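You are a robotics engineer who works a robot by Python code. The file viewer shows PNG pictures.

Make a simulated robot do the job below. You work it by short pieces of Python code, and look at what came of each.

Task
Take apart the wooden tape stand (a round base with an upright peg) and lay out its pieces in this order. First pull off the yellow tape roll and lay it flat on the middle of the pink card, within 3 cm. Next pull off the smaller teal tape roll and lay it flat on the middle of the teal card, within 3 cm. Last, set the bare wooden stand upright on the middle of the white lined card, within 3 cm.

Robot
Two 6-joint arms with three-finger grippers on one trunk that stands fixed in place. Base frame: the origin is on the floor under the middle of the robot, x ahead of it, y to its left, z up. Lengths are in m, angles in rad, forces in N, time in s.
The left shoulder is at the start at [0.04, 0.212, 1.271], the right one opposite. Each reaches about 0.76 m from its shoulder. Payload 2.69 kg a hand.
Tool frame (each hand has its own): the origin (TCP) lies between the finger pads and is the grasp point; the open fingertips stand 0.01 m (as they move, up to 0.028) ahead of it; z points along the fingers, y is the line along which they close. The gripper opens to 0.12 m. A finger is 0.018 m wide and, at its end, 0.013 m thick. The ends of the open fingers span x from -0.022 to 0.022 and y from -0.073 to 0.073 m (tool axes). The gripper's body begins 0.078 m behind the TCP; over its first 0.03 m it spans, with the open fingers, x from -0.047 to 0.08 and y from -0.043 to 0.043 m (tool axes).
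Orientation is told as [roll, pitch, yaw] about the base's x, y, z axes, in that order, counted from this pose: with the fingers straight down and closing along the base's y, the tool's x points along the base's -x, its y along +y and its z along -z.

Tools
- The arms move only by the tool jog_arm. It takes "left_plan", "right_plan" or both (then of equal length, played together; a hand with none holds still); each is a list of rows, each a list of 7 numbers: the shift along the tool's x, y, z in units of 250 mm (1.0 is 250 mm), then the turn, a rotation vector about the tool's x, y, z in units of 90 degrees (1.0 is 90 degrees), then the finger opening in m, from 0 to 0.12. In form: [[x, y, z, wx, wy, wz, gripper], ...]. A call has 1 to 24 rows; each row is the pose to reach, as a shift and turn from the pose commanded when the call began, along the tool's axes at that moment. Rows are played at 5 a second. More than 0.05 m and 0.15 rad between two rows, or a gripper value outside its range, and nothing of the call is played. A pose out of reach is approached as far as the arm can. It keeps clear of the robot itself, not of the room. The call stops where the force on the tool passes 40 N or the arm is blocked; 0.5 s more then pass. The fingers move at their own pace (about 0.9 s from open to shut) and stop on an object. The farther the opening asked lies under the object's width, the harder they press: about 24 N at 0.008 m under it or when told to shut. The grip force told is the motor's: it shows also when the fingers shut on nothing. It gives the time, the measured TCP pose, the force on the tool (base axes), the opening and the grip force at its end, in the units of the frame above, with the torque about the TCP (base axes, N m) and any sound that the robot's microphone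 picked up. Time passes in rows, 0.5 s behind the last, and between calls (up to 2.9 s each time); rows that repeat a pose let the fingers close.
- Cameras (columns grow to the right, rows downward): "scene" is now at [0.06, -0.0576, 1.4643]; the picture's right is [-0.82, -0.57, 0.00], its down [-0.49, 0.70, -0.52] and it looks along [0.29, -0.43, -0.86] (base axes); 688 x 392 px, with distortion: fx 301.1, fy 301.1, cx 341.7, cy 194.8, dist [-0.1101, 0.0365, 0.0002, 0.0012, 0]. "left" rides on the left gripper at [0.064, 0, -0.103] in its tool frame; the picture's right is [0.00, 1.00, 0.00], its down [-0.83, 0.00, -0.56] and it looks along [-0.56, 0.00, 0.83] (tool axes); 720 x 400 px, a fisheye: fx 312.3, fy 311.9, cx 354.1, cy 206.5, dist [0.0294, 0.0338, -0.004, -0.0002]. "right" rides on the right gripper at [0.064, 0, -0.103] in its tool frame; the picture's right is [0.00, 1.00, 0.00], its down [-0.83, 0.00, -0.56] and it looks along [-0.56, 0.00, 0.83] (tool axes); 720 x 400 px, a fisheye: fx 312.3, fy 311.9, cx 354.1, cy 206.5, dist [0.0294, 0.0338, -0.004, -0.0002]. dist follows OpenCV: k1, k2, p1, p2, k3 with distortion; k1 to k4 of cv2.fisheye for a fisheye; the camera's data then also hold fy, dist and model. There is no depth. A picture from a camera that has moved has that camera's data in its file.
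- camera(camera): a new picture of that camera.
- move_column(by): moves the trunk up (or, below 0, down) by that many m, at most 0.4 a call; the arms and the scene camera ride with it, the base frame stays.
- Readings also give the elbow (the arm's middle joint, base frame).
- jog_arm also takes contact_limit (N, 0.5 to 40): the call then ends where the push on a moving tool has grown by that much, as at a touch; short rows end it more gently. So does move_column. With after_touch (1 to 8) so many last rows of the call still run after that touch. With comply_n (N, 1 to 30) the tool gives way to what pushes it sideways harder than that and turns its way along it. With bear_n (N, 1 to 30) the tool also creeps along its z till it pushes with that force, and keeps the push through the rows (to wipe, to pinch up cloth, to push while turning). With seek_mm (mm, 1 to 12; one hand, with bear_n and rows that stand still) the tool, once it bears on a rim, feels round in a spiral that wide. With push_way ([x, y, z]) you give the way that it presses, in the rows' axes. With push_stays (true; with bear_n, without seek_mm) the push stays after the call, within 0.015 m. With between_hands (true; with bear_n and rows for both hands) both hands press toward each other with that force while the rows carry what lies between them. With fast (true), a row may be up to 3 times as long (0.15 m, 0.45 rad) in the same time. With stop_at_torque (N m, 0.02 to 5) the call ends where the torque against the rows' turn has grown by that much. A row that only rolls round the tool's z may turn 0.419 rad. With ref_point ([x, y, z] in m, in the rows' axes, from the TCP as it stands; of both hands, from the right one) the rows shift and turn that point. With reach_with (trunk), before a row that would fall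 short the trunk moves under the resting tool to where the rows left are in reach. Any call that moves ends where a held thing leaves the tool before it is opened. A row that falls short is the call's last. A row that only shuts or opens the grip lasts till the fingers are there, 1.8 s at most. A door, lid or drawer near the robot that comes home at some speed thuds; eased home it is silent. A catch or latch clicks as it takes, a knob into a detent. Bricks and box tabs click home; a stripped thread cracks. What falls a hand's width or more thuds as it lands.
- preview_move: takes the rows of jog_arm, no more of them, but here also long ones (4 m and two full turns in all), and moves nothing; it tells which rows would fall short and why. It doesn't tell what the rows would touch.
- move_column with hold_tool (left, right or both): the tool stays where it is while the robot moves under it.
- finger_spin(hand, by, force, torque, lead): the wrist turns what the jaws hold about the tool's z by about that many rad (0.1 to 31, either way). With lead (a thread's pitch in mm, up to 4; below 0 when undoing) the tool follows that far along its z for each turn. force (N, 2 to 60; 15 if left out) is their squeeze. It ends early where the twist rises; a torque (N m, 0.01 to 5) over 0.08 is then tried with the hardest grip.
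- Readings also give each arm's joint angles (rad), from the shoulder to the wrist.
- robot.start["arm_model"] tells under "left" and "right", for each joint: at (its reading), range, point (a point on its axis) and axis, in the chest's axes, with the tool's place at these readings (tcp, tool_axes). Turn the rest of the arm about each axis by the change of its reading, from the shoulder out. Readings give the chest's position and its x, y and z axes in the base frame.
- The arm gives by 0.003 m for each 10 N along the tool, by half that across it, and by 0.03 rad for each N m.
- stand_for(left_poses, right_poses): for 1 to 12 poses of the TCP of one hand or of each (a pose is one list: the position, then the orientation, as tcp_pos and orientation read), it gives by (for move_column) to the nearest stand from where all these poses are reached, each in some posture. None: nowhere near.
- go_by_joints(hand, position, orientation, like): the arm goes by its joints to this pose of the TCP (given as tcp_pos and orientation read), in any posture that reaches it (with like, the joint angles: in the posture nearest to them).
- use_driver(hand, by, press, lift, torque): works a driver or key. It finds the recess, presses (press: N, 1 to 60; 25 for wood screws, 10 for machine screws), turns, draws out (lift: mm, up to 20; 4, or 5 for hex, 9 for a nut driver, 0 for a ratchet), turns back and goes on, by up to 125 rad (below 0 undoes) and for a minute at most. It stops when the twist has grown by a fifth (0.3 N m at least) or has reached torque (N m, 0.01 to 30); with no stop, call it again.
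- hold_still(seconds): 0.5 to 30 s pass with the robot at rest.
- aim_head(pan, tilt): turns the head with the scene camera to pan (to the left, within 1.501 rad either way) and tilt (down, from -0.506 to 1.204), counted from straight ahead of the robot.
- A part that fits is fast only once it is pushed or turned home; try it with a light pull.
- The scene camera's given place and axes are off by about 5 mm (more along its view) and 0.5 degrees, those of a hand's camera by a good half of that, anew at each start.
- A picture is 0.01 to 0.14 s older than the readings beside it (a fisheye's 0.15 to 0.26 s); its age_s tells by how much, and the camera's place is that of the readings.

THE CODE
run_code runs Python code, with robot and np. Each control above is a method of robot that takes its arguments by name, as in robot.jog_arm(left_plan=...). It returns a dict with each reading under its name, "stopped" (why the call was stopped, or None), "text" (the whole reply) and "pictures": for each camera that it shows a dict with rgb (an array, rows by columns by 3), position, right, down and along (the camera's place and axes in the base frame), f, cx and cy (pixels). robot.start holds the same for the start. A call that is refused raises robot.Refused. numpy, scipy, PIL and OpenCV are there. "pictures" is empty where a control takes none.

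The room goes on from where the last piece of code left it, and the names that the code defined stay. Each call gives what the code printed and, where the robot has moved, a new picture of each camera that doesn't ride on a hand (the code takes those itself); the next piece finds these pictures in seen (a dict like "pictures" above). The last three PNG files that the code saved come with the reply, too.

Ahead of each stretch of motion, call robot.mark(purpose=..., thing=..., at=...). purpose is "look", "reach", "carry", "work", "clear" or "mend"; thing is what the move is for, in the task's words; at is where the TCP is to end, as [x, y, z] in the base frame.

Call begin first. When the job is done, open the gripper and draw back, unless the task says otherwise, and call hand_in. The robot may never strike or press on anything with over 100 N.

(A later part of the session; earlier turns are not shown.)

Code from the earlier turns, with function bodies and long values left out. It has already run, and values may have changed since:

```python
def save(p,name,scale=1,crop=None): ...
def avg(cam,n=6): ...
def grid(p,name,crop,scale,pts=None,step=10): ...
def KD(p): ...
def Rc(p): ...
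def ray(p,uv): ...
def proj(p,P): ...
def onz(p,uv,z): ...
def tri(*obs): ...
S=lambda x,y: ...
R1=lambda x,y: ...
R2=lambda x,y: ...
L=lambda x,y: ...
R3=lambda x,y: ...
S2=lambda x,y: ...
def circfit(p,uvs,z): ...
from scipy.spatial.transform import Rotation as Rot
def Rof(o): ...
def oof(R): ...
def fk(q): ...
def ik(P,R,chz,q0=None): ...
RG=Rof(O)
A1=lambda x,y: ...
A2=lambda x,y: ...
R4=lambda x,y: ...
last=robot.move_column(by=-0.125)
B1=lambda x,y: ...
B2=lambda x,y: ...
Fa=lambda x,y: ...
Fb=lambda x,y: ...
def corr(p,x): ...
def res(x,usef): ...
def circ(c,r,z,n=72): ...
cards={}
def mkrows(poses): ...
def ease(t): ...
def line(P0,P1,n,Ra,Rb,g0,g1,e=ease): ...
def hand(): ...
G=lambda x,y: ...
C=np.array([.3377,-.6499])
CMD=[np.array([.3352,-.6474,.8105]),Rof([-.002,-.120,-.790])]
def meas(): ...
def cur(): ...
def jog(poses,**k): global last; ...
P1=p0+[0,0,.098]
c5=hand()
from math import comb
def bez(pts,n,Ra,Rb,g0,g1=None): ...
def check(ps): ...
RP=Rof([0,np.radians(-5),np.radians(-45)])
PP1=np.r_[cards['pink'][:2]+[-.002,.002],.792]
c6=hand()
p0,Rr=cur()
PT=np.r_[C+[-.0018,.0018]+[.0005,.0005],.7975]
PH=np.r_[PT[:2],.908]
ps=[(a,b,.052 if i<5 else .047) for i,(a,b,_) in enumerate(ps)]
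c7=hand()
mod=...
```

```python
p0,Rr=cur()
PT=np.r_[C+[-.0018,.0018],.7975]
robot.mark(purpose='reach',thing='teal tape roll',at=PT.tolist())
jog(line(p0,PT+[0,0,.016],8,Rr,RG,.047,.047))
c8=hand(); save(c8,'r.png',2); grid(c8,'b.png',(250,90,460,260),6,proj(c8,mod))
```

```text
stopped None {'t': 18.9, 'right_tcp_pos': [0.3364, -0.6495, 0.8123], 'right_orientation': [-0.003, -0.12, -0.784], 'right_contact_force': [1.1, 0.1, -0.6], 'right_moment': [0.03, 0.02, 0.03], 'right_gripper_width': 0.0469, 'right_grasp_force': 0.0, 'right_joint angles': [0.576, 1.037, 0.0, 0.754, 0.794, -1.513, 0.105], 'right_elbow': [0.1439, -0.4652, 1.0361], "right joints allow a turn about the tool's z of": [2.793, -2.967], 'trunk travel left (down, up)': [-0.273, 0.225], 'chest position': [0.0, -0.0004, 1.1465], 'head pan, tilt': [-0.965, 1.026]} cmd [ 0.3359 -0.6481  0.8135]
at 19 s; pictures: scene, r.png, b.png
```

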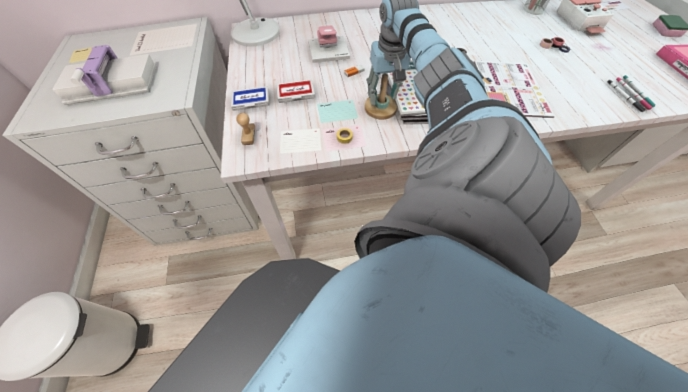

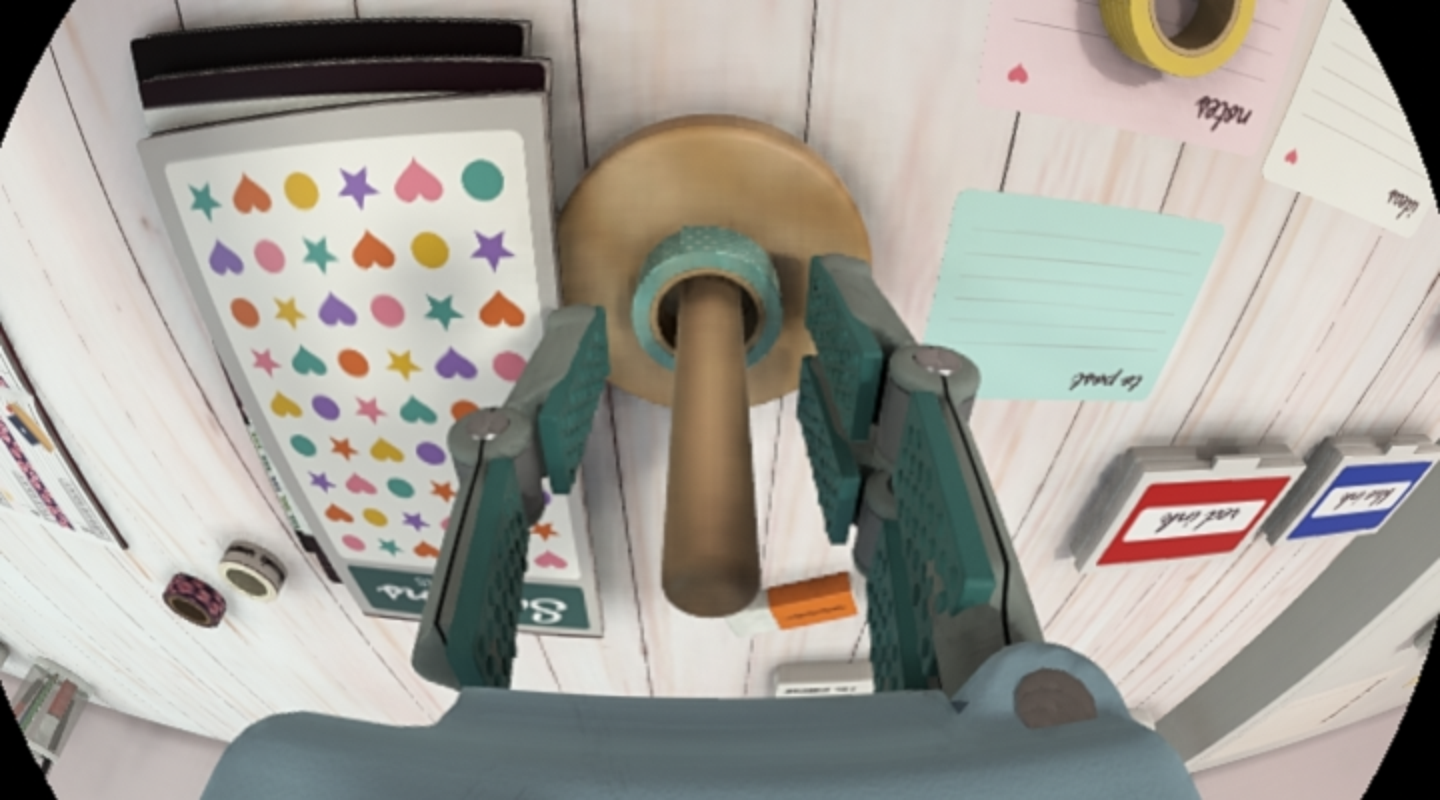

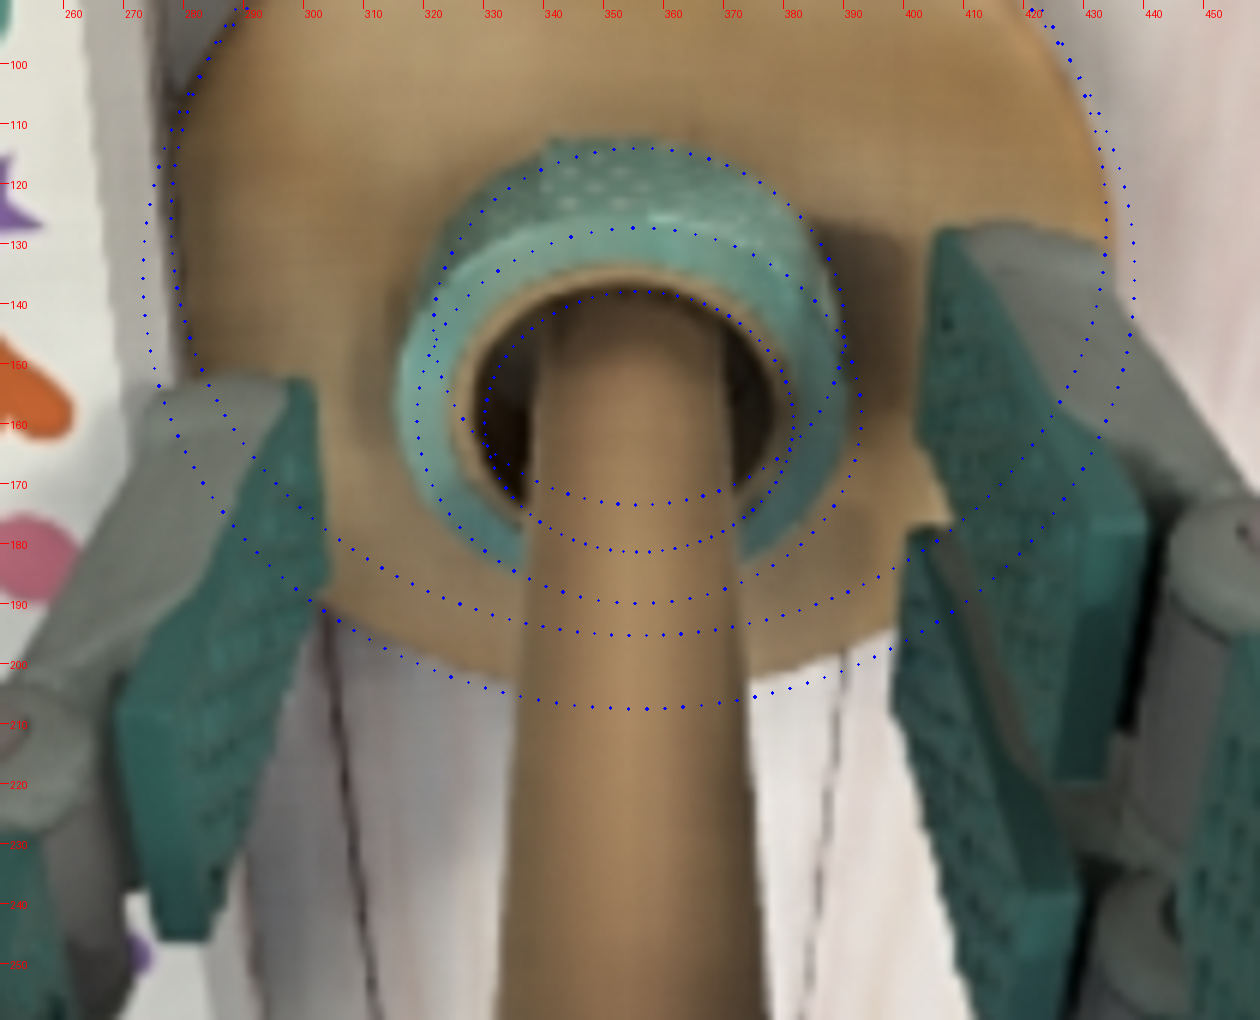

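```python
p0,Rr=cur()
ex=np.array([-1,1,0])/2**.5; ey=np.array([1,1,0])/2**.5
PT2=PT+.0015*ey+.001*ex+[0,0,.0003]
robot.mark(purpose='reach',thing='teal tape roll',at=PT2.tolist())
ps=[(np.r_[PT2[:2],z],RG,.044) for z in np.linspace(p0[2],PT2[2],6)[1:]]
jog(ps,contact_limit=3)
if last['stopped'] is None:
    jog([(PT2,RG,.031),(PT2,RG,.031)])
c9=hand(); save(c9,'r.png',2)
```

```text
stopped None {'t': 20.3, 'right_tcp_pos': [0.337, -0.6478, 0.7964], 'right_orientation': [-0.003, -0.12, -0.784], 'right_contact_force': [0.1, 0.3, 0.2], 'right_moment': [0.03, -0.03, 0.01], 'right_gripper_width': 0.0436, 'right_grasp_force': 0.1, 'right_joint angles': [0.569, 1.014, 0.0, 0.717, 0.785, -1.47, 0.089], 'right_elbow': [0.1481, -0.4618, 1.033], "right joints allow a turn about the tool's z of": [2.793, -2.967], 'trunk travel left (down, up)': [-0.273, 0.225], 'chest position': [0.0, -0.0004, 1.1465], 'head pan, tilt': [-0.965, 1.026]} cmd [ 0.3363 -0.6463  0.7978]
stopped None {'t': 21.4, 'right_tcp_pos': [0.3368, -0.6473, 0.7969], 'right_orientation': [-0.003, -0.12, -0.784], 'right_contact_force': [0.3, -0.6, 0.3], 'right_mean force': [-0.18, 0.07, 0.3], 'right_moment': [0.02, -0.02, -0.03], 'right_gripper_width': 0.0376, 'right_grasp_force': 14.5, 'right_joint angles': [0.565, 1.016, 0.0, 0.723, 0.789, -1.473, 0.094], 'right_elbow': [0.1434, -0.4595, 1.0283], "right joints allow a turn about the tool's z of": [2.793, -2.967], 'trunk travel left (down, up)': [-0.273, 0.225], 'chest position': [-0.0001, -0.0003, 1.1465], 'head pan, tilt': [-0.965, 1.026]} cmd [ 0.3363 -0.6463  0.7978]
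at 21 s; pictures: scene, r.png
```

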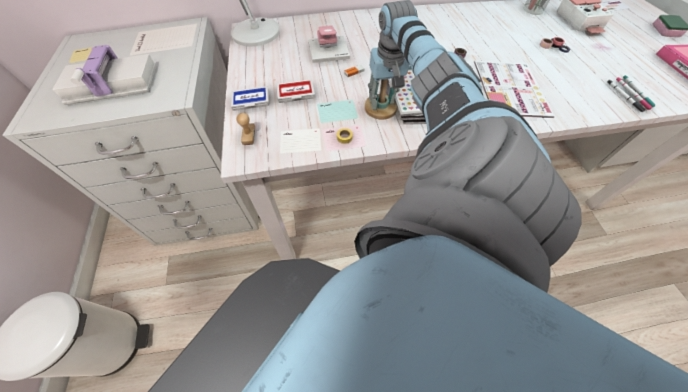

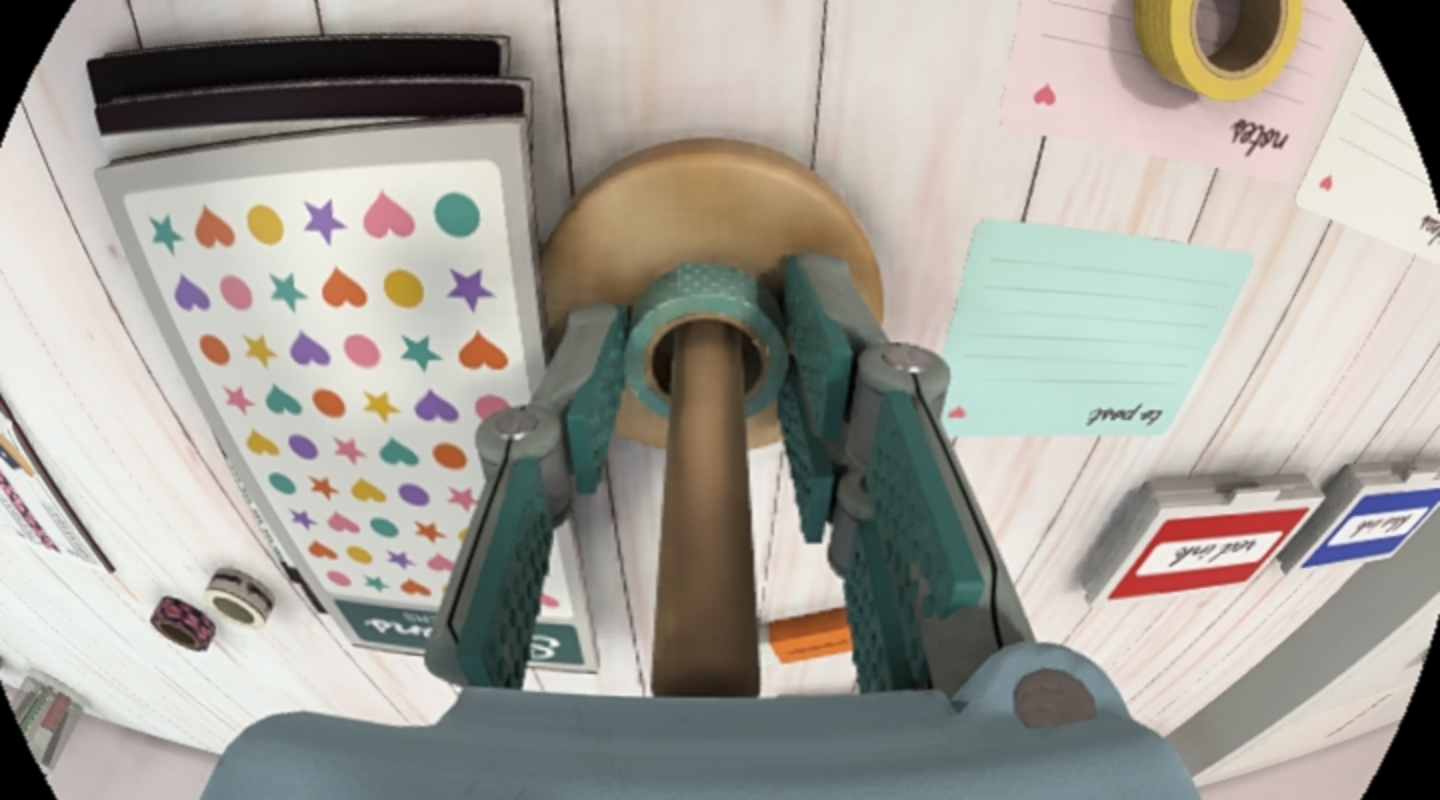

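```python
p0,Rr=cur(); P1=p0+[0.0003,-.0005,.110]
robot.mark(purpose='work',thing='teal tape roll',at=P1.tolist())
jog(line(p0,P1,10,Rr,Rr,.031,.031))
c10=hand(); save(c10,'r.png',2)
```

```text
stopped stopped in row 8 (right hand): the held thing left the tool; the commanded pose is now the measured one {'t': 23.3, 'right_tcp_pos': [0.3372, -0.6474, 0.8866], 'right_orientation': [-0.004, -0.126, -0.784], 'right_contact_force': [1.3, 0.4, 0.5], 'right_moment': [0.01, 0.02, -0.03], 'right_gripper_width': 0.0307, 'right_grasp_force': 0.1, 'right_joint angles': [0.627, 1.133, 0.0, 0.927, 0.836, -1.712, 0.18], 'right_elbow': [0.1352, -0.4782, 1.0638], "right joints allow a turn about the tool's z of": [2.793, -3.142], 'trunk travel left (down, up)': [-0.273, 0.225], 'chest position': [-0.0003, -0.0003, 1.1465], 'head pan, tilt': [-0.965, 1.026], 'stopped in row 8 (right hand)': 'the held thing left the tool; the commanded pose is now the measured one'} cmd [ 0.3372 -0.6474  0.8866]
at 23 s; pictures: scene, r.png
```

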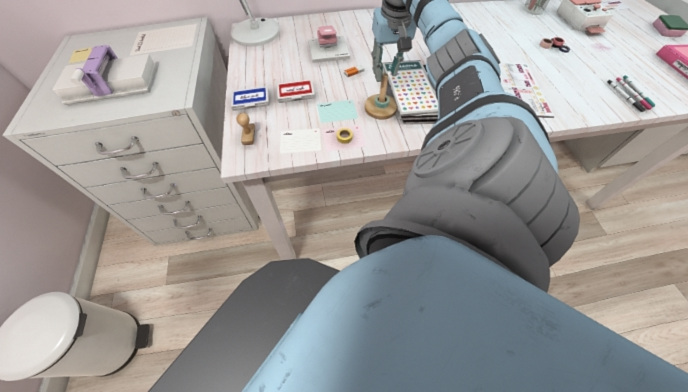

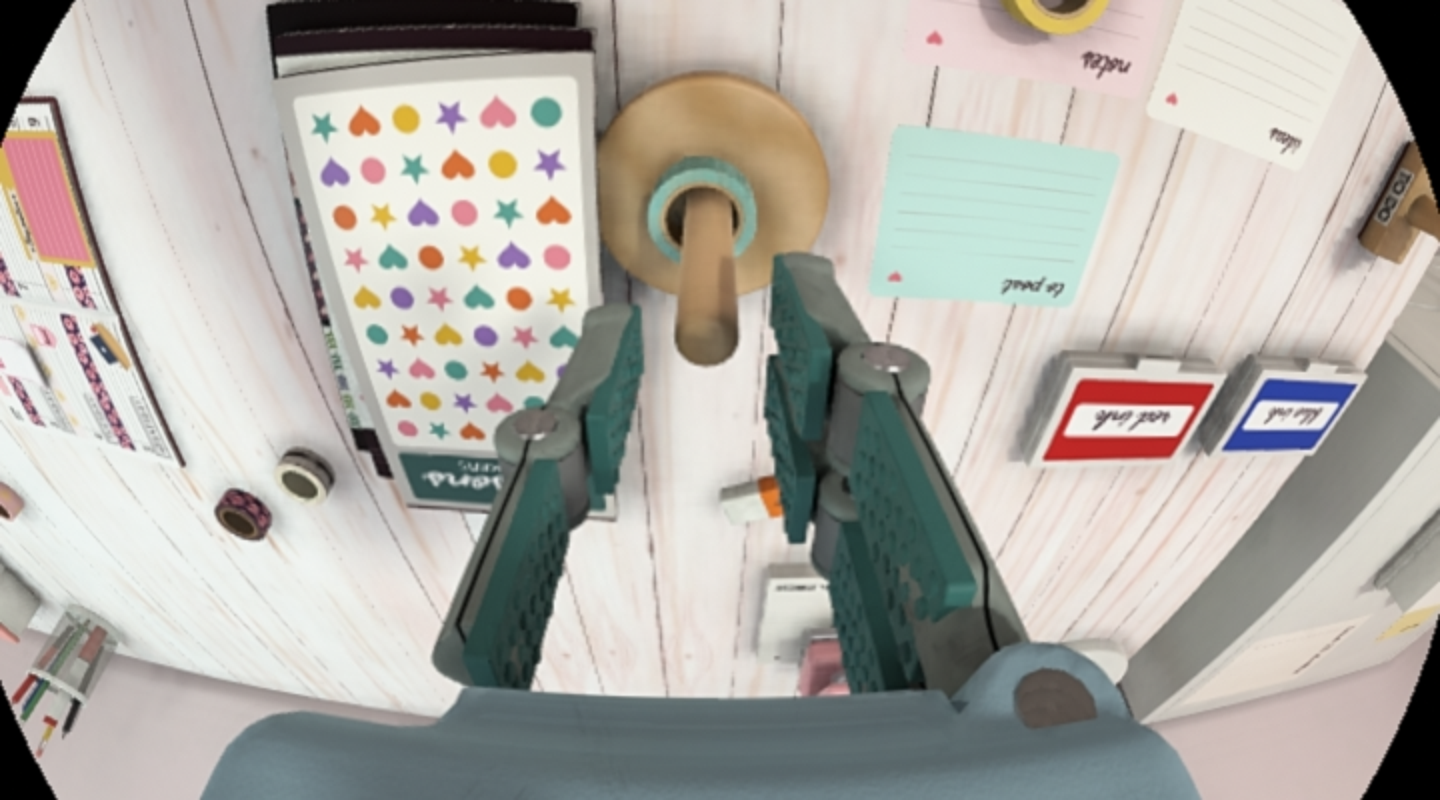

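```python
print(last['text'])
grid(c10,'b.png',(285,25,425,195),7,proj(c10,mod)); grid(c9,'a.png',(270,110,440,260),7); grid(c5,'c.png',(270,110,440,260),7)
for c,u in ((c7,(557/2-.25,105/2-.25)),(c10,(546/2-.25,111.5/2-.25)),(c7,(419/2-.25,408/2-.25)),(c10,(407/2-.25,428/2-.25))): print(onz(c,u,.772))
```

```text
t: 23.3
left_tcp_pos: [0.551, 0.2118, 0.9192]
left_orientation: [-0.001, 0.001, 0.0]
left_contact_force: [-0.7, -0.3, -0.4]
left_moment: [-0.02, -0.02, 0.0]
left_gripper_width: 0.1198
left_grasp_force: 0.0
left_joint angles: [1.197, 0.0, 0.0, 0.805, 0.0, -2.002, 0.002]
left_elbow: [0.3214, 0.2112, 1.0647]
right_tcp_pos: [0.3372, -0.6474, 0.8866]
right_orientation: [-0.004, -0.126, -0.784]
right_contact_force: [1.3, 0.4, 0.5]
right_moment: [0.01, 0.02, -0.03]
right_gripper_width: 0.0307
right_grasp_force: 0.1
right_joint angles: [0.627, 1.133, 0.0, 0.927, 0.836, -1.712, 0.18]
right_elbow: [0.1352, -0.4782, 1.0638]
right joints allow a turn about the tool's z of: [2.793, -3.142]
trunk travel left (down, up): [-0.273, 0.225]
chest position: [-0.0003, -0.0003, 1.1465]
chest axes: [[1.0, 0.0, 0.0], [0.0, 1.0, 0.0001], [0.0, -0.0001, 1.0]]
head pan, tilt: [-0.965, 1.026]
stopped in row 8 (right hand): the held thing left the tool; the commanded pose is now the measured one
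[ 0.2741 -0.6647  0.772 ]
[ 0.2738 -0.6646  0.772 ]
[ 0.3109 -0.8333  0.772 ]
[ 0.3105 -0.8331  0.772 ]
at 23 s; pictures: b.png, a.png, c.png
```

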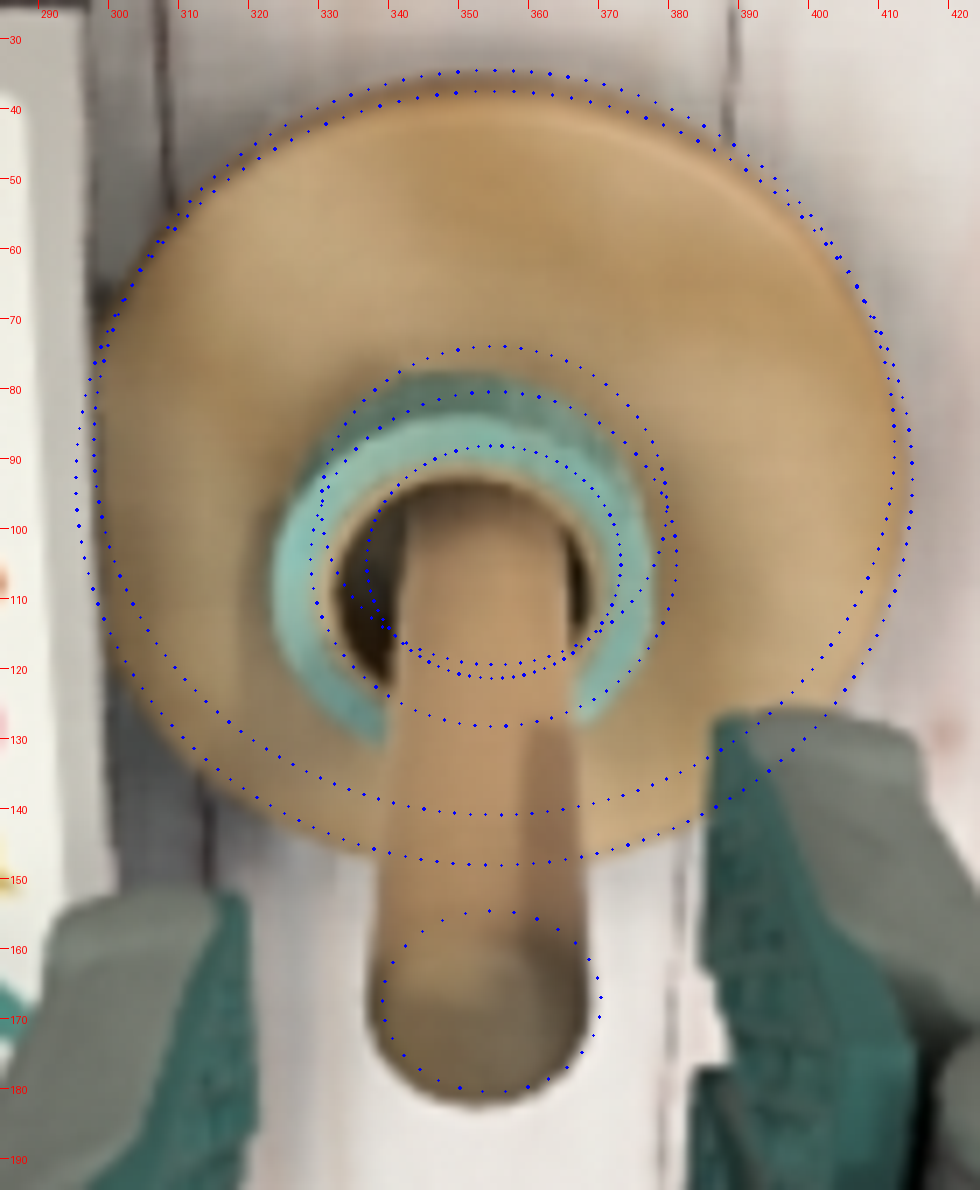

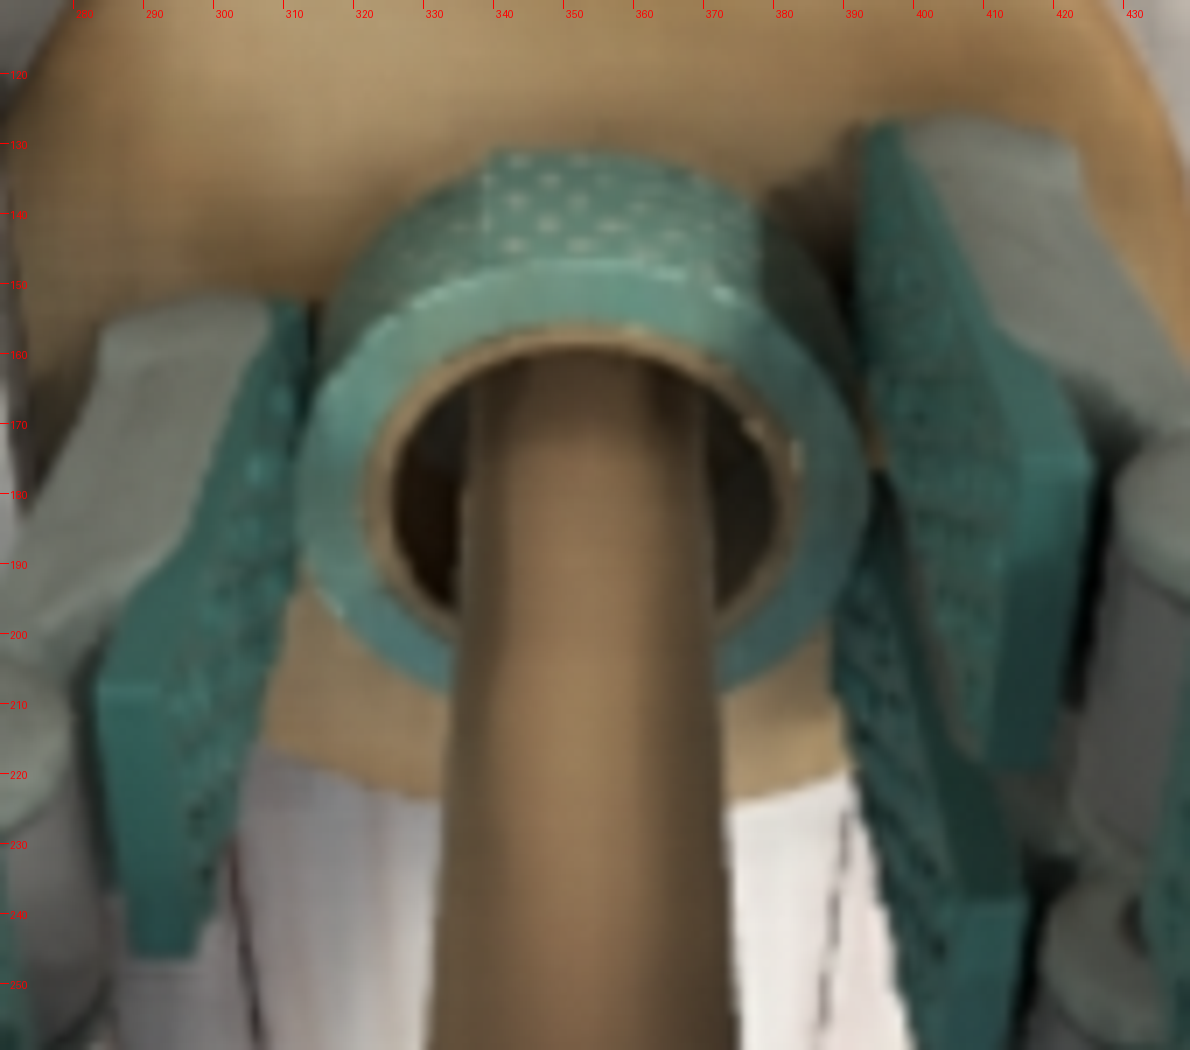

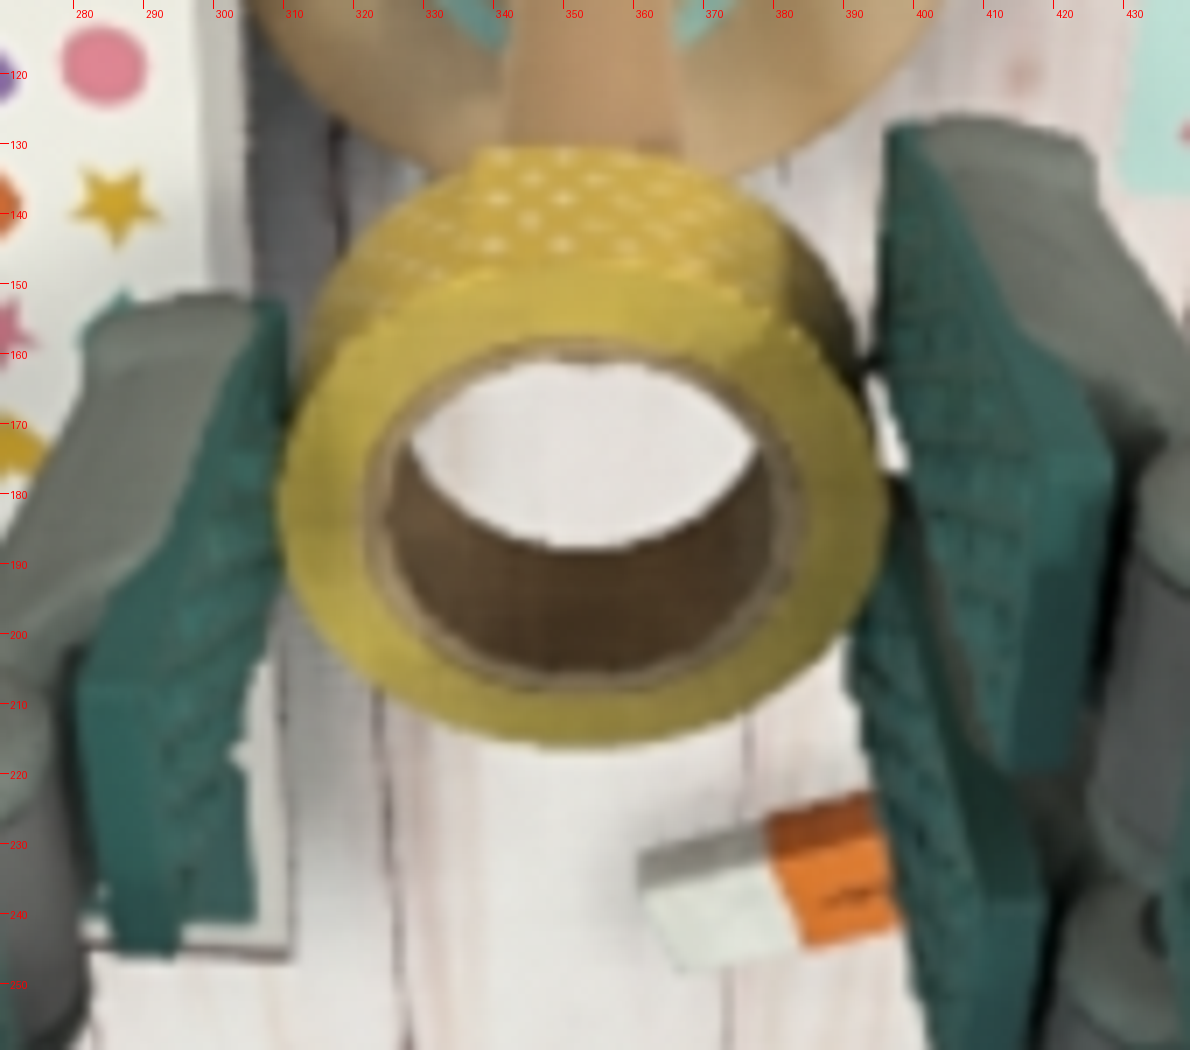

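```python
H=lambda x,y:(285+x/7-.5,25+y/7-.5)
to=[H(*u) for u in [(271,590),(300,495),(380,432),(465,414),(560,440),(630,510),(655,595),(630,685),(590,725),(380,742),(305,680)]]
ti=[H(*u) for u in [(333,595),(365,520),(462,480),(555,515),(590,590),(573,648),(385,685)]]
print(circfit(c10,to,.779),circfit(c10,ti,.779))
CT=circfit(c10,to,.779)[0]; print((CT-C)@ex[:2],(CT-C)@ey[:2])
PT3=np.r_[CT,.7945]+.0018*ex+.0012*ey
p0,Rr=cur()
ps=line(p0,PT3+[0,0,.017],7,Rr,RP,.044,.044); check(ps+[(PT3,RP,.044)])
robot.mark(purpose='mend',thing='teal tape roll',at=PT3.tolist())
jog(ps)
c11=hand(); grid(c11,'b.png',(250,90,460,260),6)
```

```text
(array([ 0.3383, -0.6546]), np.float64(0.0191), np.float64(0.0003)) (array([ 0.3382, -0.6549]), np.float64(0.0126), np.float64(0.0001))
-0.003747665940288642 -0.0028991378028648002
every row is in reach
stopped None {'t': 25.1, 'right_tcp_pos': [0.338, -0.6528, 0.8109], 'right_orientation': [0.001, -0.086, -0.785], 'right_contact_force': [0.8, -0.5, -1.2], 'right_moment': [0.03, 0.01, 0.01], 'right_gripper_width': 0.0437, 'right_grasp_force': 0.0, 'right_joint angles': [0.731, 0.998, 0.0, 0.581, 0.677, -1.513, 0.003], 'right_elbow': [0.1654, -0.4592, 1.0464], "right joints allow a turn about the tool's z of": [2.967, -2.967], 'trunk travel left (down, up)': [-0.273, 0.225], 'chest position': [0.0001, -0.0002, 1.1465], 'head pan, tilt': [-0.965, 1.026]} cmd [ 0.3379 -0.6525  0.8115]
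at 25 s; pictures: scene, b.png
```

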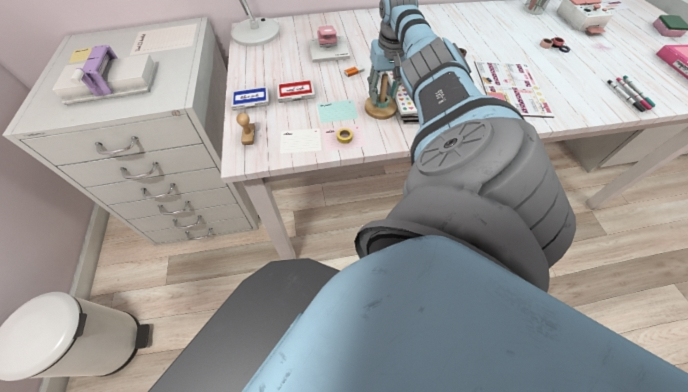

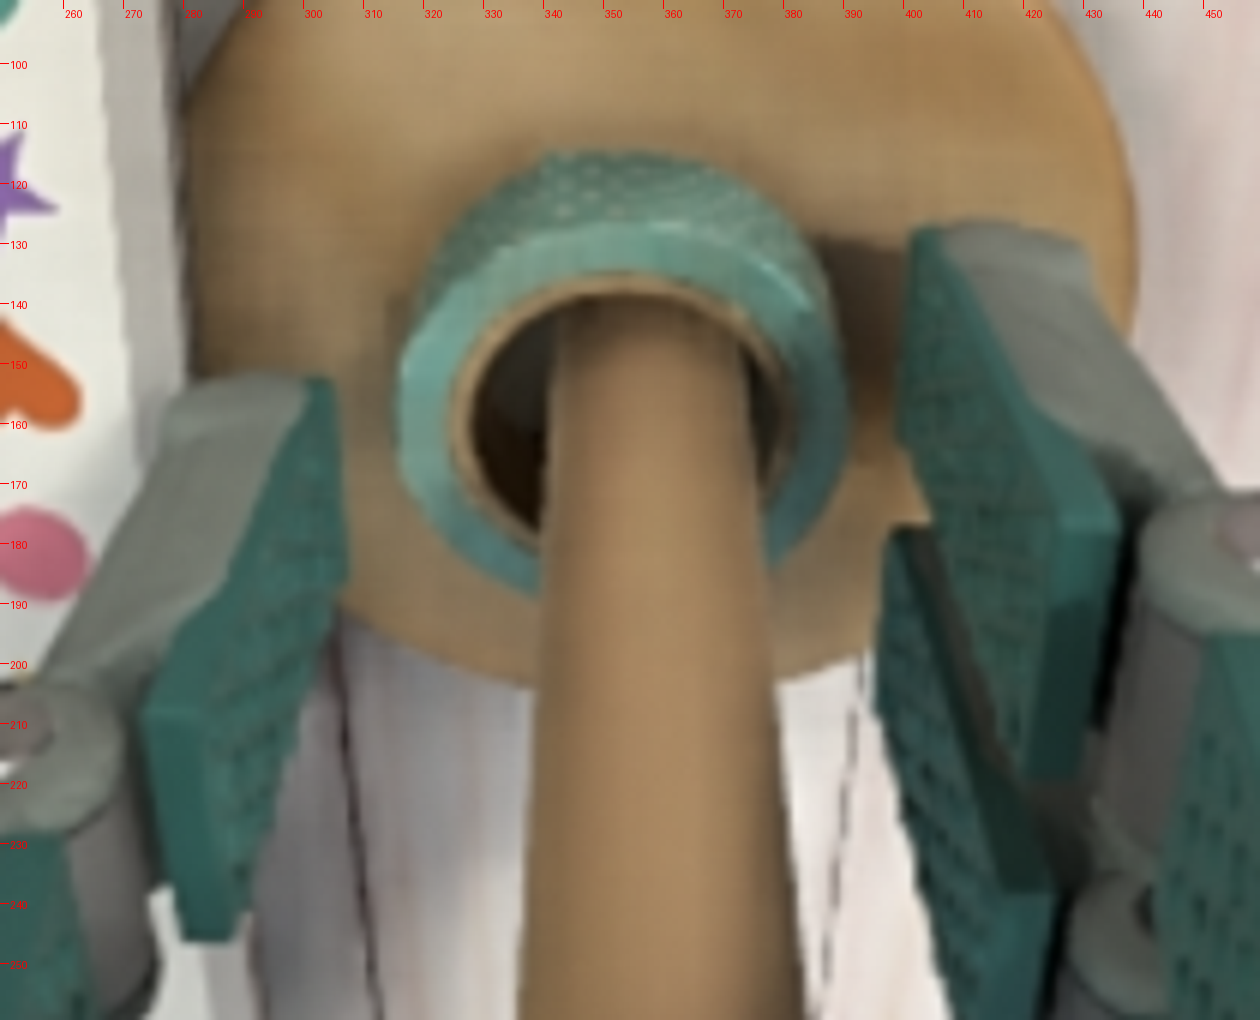

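```python
p0,Rr=cur()
PT4=PT3+.002*ey+[0,0,-.0005]
robot.mark(purpose='mend',thing='teal tape roll',at=PT4.tolist())
ps=[(np.r_[PT4[:2],z],RP,.044) for z in np.linspace(p0[2],PT4[2],7)[1:]]
jog(ps,contact_limit=2.5)
if last['right_tcp_pos'][2]<.7965:
    p0,Rr=cur(); jog([(p0,Rr,.028),(p0,Rr,.028)])
c12=hand(); grid(c12,'b.png',(250,90,460,260),6)
```

```text
stopped None {'t': 26.6, 'right_tcp_pos': [0.3373, -0.651, 0.7943], 'right_orientation': [0.002, -0.088, -0.785], 'right_contact_force': [0.3, 0.4, -0.5], 'right_moment': [0.01, 0.02, -0.01], 'right_gripper_width': 0.0437, 'right_grasp_force': 0.1, 'right_joint angles': [0.723, 0.977, 0.0, 0.536, 0.674, -1.461, -0.01], 'right_elbow': [0.1693, -0.4538, 1.0415], "right joints allow a turn about the tool's z of": [2.967, -2.967], 'trunk travel left (down, up)': [-0.273, 0.225], 'chest position': [-0.0001, -0.0004, 1.1465], 'head pan, tilt': [-0.965, 1.026]} cmd [ 0.3393 -0.6511  0.794 ]
stopped None {'t': 27.6, 'right_tcp_pos': [0.3378, -0.6512, 0.7944], 'right_orientation': [0.001, -0.088, -0.785], 'right_contact_force': [0.2, 0.0, 0.7], 'right_mean force': [0.02, -0.03, -0.01], 'right_moment': [0.0, 0.01, 0.0], 'right_gripper_width': 0.0376, 'right_grasp_force': 22.1, 'right_joint angles': [0.73, 0.976, 0.0, 0.529, 0.667, -1.459, -0.014], 'right_elbow': [0.1709, -0.4548, 1.0428], "right joints allow a turn about the tool's z of": [2.967, -2.967], 'trunk travel left (down, up)': [-0.273, 0.225], 'chest position': [-0.0001, -0.0003, 1.1465], 'head pan, tilt': [-0.965, 1.026]} cmd [ 0.3393 -0.6511  0.794 ]
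at 28 s; pictures: scene, b.png
```

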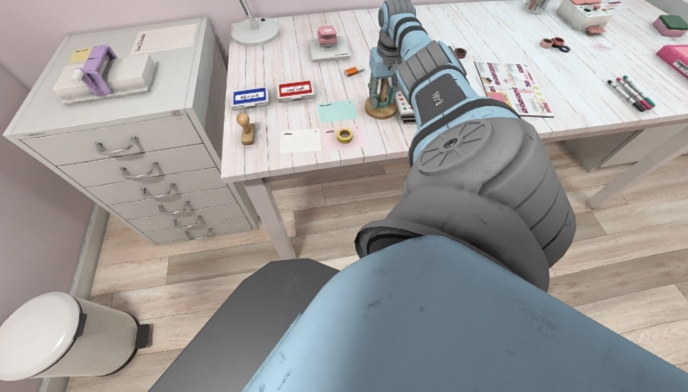

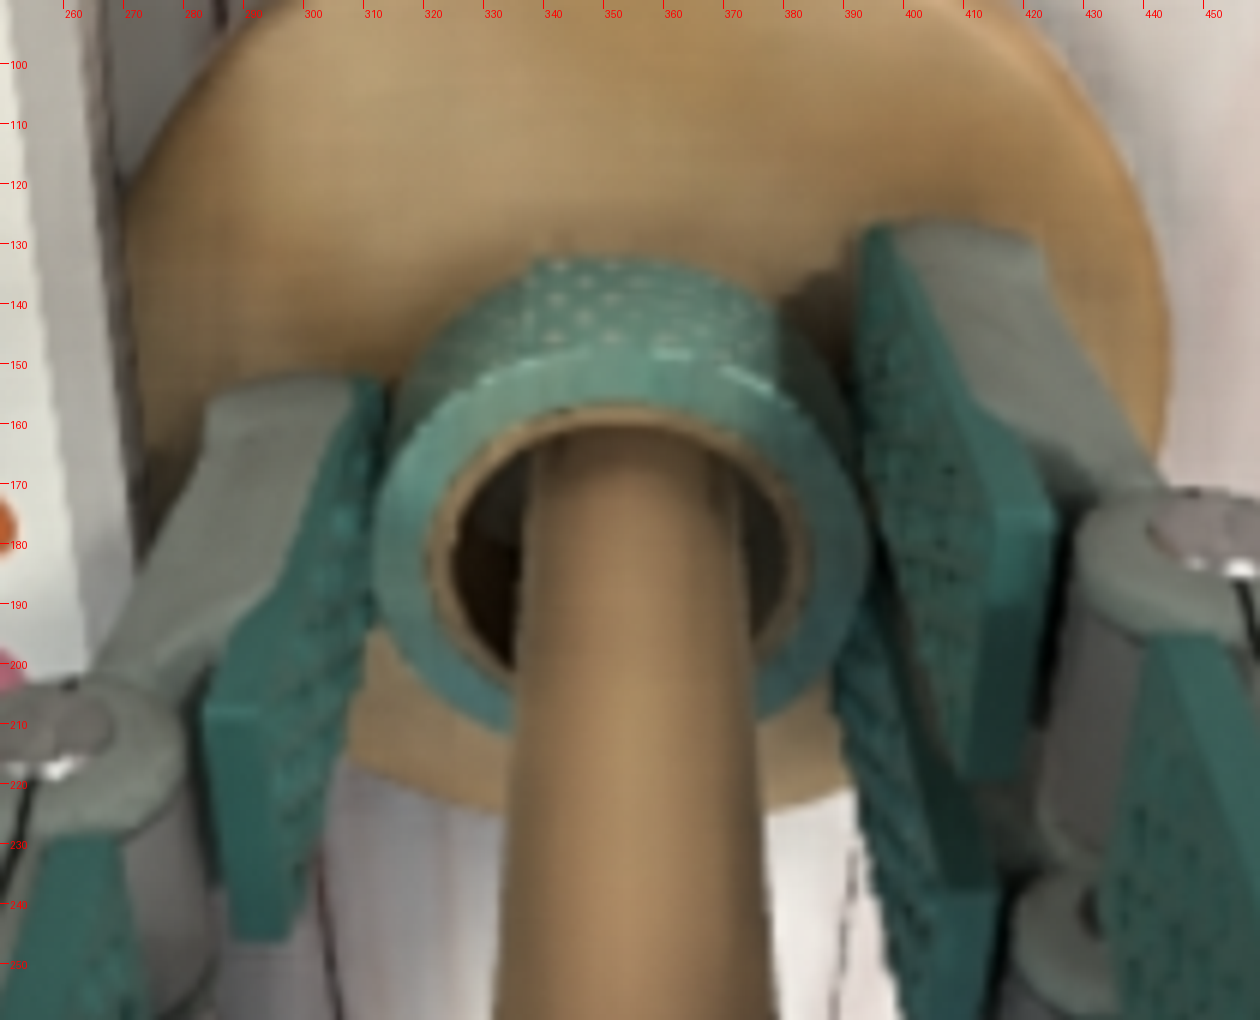

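```python
ti12=[G(*u) for u in [(446,560),(478,480),(545,435),(618,422),(695,438),(760,487),(790,560),(770,635),(470,635),(505,672)]]
ct=circfit(c12,ti12,.779); print(ct)
bt12=[G(*u) for u in [(285,0),(200,85),(135,180),(1010,0),(1100,110),(1160,250),(1172,350),(1160,460),(850,790),(775,810),(490,812),(360,768)]]
print([circfit(c12,bt12,z) for z in (.762,.764)])
```

```text
(array([ 0.3389, -0.6532]), np.float64(0.0128), np.float64(0.0001))
[(array([ 0.338 , -0.6503]), np.float64(0.0441), np.float64(0.0004)), (array([ 0.3371, -0.6495]), np.float64(0.0435), np.float64(0.0004))]
at 28 s; pictures: none, as the robot has not moved
```

```python
p0,Rr=cur(); gripT=meas()[0]
xy=gripT[:2]+np.array([.3379,-.6502])-ct[0]+[.0004,0]; print(xy)
P1=np.r_[xy,.906]
zs=p0[2]+(P1[2]-p0[2])*np.cumsum([.3,.6]+[1]*12+[.6,.3])/13.8
ps=[(np.r_[xy if i else (xy+p0[:2])/2,z],Rr,.028) for i,z in enumerate(zs)]
robot.mark(purpose='work',thing='teal tape roll',at=P1.tolist())
jog(ps)
c13=hand(); save(c13,'r.png',2)
```

```text
[ 0.3372 -0.6482]
stopped None {'t': 31.1, 'right_tcp_pos': [0.3363, -0.6487, 0.9065], 'right_orientation': [0.001, -0.088, -0.785], 'right_contact_force': [-0.7, 0.4, -0.7], 'right_moment': [0.0, -0.02, 0.03], 'right_gripper_width': 0.0376, 'right_grasp_force': 21.4, 'right_joint angles': [0.792, 1.1, 0.0, 0.831, 0.71, -1.801, 0.096], 'right_elbow': [0.155, -0.4734, 1.0737], "right joints allow a turn about the tool's z of": [2.793, -2.967], 'trunk travel left (down, up)': [-0.273, 0.225], 'chest position': [0.0, -0.0004, 1.1465], 'head pan, tilt': [-0.965, 1.026]} cmd [ 0.3372 -0.6482  0.906 ]
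at 31 s; pictures: scene, r.png
```

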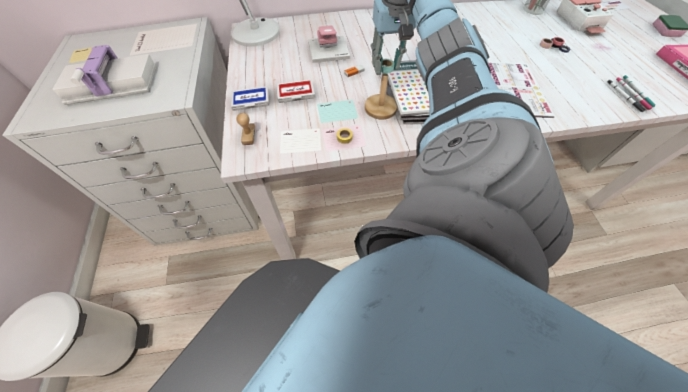

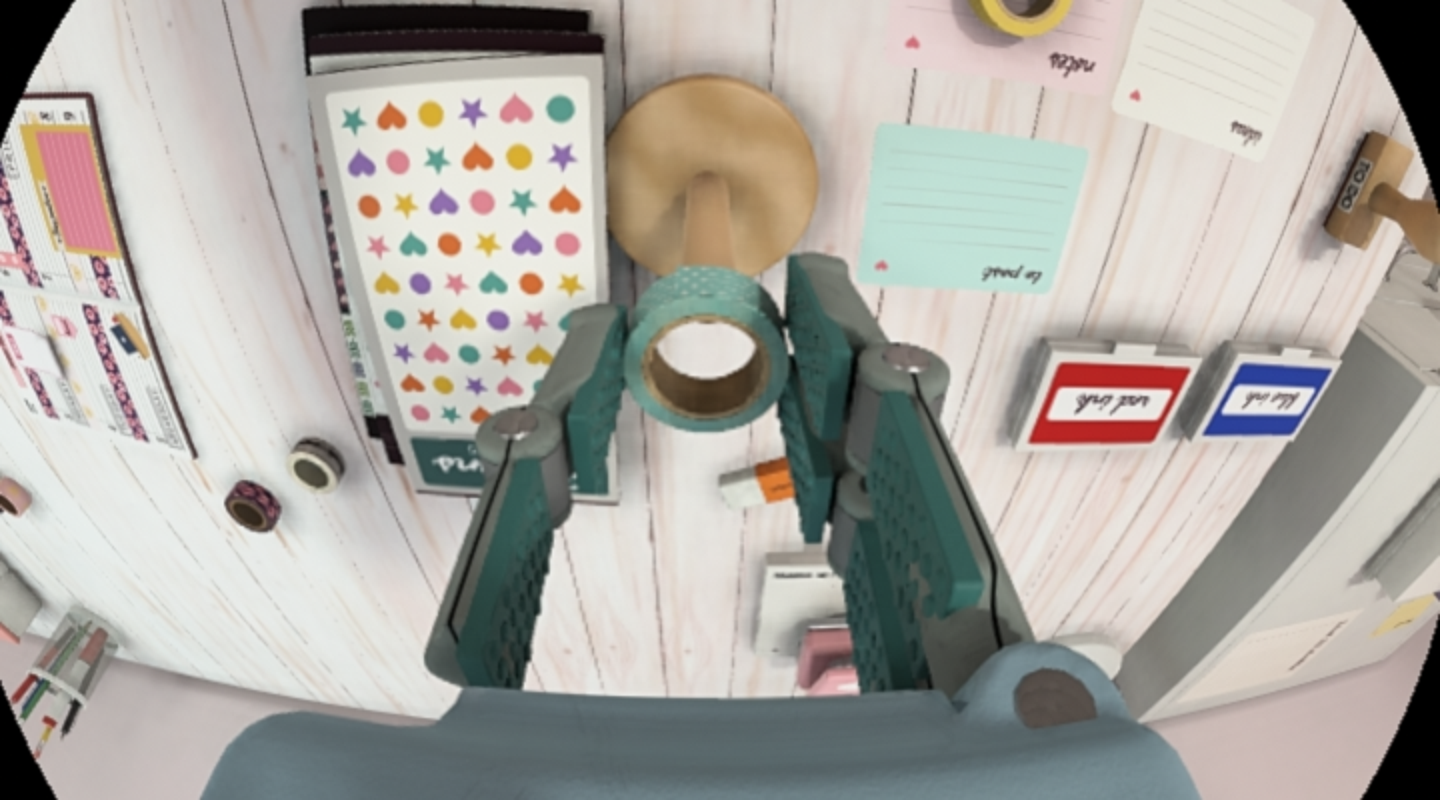

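```python
P=np.array([onz(c13,(x/2-.25,y/2-.25),.752) for x,y in [(878,122),(1089,149),(1050,294),(858,285)]]); print(P.mean(0),cards['teal'])
p0,Rr=cur()
PP2=np.r_[P.mean(0)[:2]+[-.0015,.0015],.790]
ps=bez([p0,np.r_[p0[:2]+.75*(PP2-p0)[:2],.908],PP2+[0,0,.08],PP2],11,Rr,RP,.028)
print(np.array([p[0] for p in ps])); check(ps+[(PP2-[0,0,.012],RP,.028)])
robot.mark(purpose='carry',thing='teal tape roll',at=[PP2[0],PP2[1],.782])
jog(ps)
assert last['stopped'] is None
jog(line(PP2,PP2-[0,0,.012],6,RP,RP,.028,.028,e=lambda t:t),contact_limit=2.5)
c14=hand(); save(c14,'r.png',2)
```

```text
[ 0.4303 -0.5742  0.752 ] [ 0.4274 -0.5731  0.753 ]
[[ 0.3407 -0.6453  0.9061]
 [ 0.3503 -0.6374  0.9059]
 [ 0.3645 -0.6257  0.9043]
 [ 0.3818 -0.6115  0.8995]
 [ 0.3995 -0.5968  0.8887]
 [ 0.4141 -0.5848  0.8704]
 [ 0.4228 -0.5776  0.8476]
 [ 0.4269 -0.5743  0.8253]
 [ 0.4284 -0.573   0.8069]
 [ 0.4287 -0.5727  0.7945]
 [ 0.4288 -0.5727  0.79  ]]
every row is in reach
stopped None {'t': 33.7, 'right_tcp_pos': [0.4265, -0.5735, 0.7912], 'right_orientation': [0.001, -0.088, -0.782], 'right_contact_force': [-0.8, -0.2, 0.3], 'right_moment': [0.01, -0.01, 0.0], 'right_gripper_width': 0.0376, 'right_grasp_force': 21.5, 'right_joint angles': [0.913, 0.744, 0.0, 0.518, 0.414, -1.485, 0.154], 'right_elbow': [0.2271, -0.4104, 1.0375], "right joints allow a turn about the tool's z of": [2.793, -3.142], 'trunk travel left (down, up)': [-0.273, 0.225], 'chest position': [0.0, -0.0003, 1.1465], 'head pan, tilt': [-0.965, 1.026]} cmd [ 0.4288 -0.5727  0.79  ]
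stopped stopped in row 6 (right hand): the force on the tool changed by as much as was asked; the commanded pose now lies on the row's line, as far along as the tool got {'t': 35.7, 'right_tcp_pos': [0.4297, -0.5739, 0.7802], 'right_orientation': [0.0, -0.088, -0.784], 'right_contact_force': [-0.2, -0.3, 0.5], 'right_moment': [-0.01, -0.02, 0.01], 'right_gripper_width': 0.0376, 'right_grasp_force': 21.4, 'right_joint angles': [0.942, 0.73, 0.0, 0.433, 0.393, -1.426, 0.133], 'right_elbow': [0.2341, -0.4053, 1.0415], "right joints allow a turn about the tool's z of": [2.967, -3.142], 'trunk travel left (down, up)': [-0.273, 0.225], 'chest position': [-0.0001, -0.0002, 1.1465], 'head pan, tilt': [-0.965, 1.026], 'stopped in row 6 (right hand)': "the force on the tool changed by as much as was asked; the commanded pose now lies on the row's line, as far along as the tool got"} cmd [ 0.4297 -0.5739  0.7802]
at 36 s; pictures: scene, r.png
```

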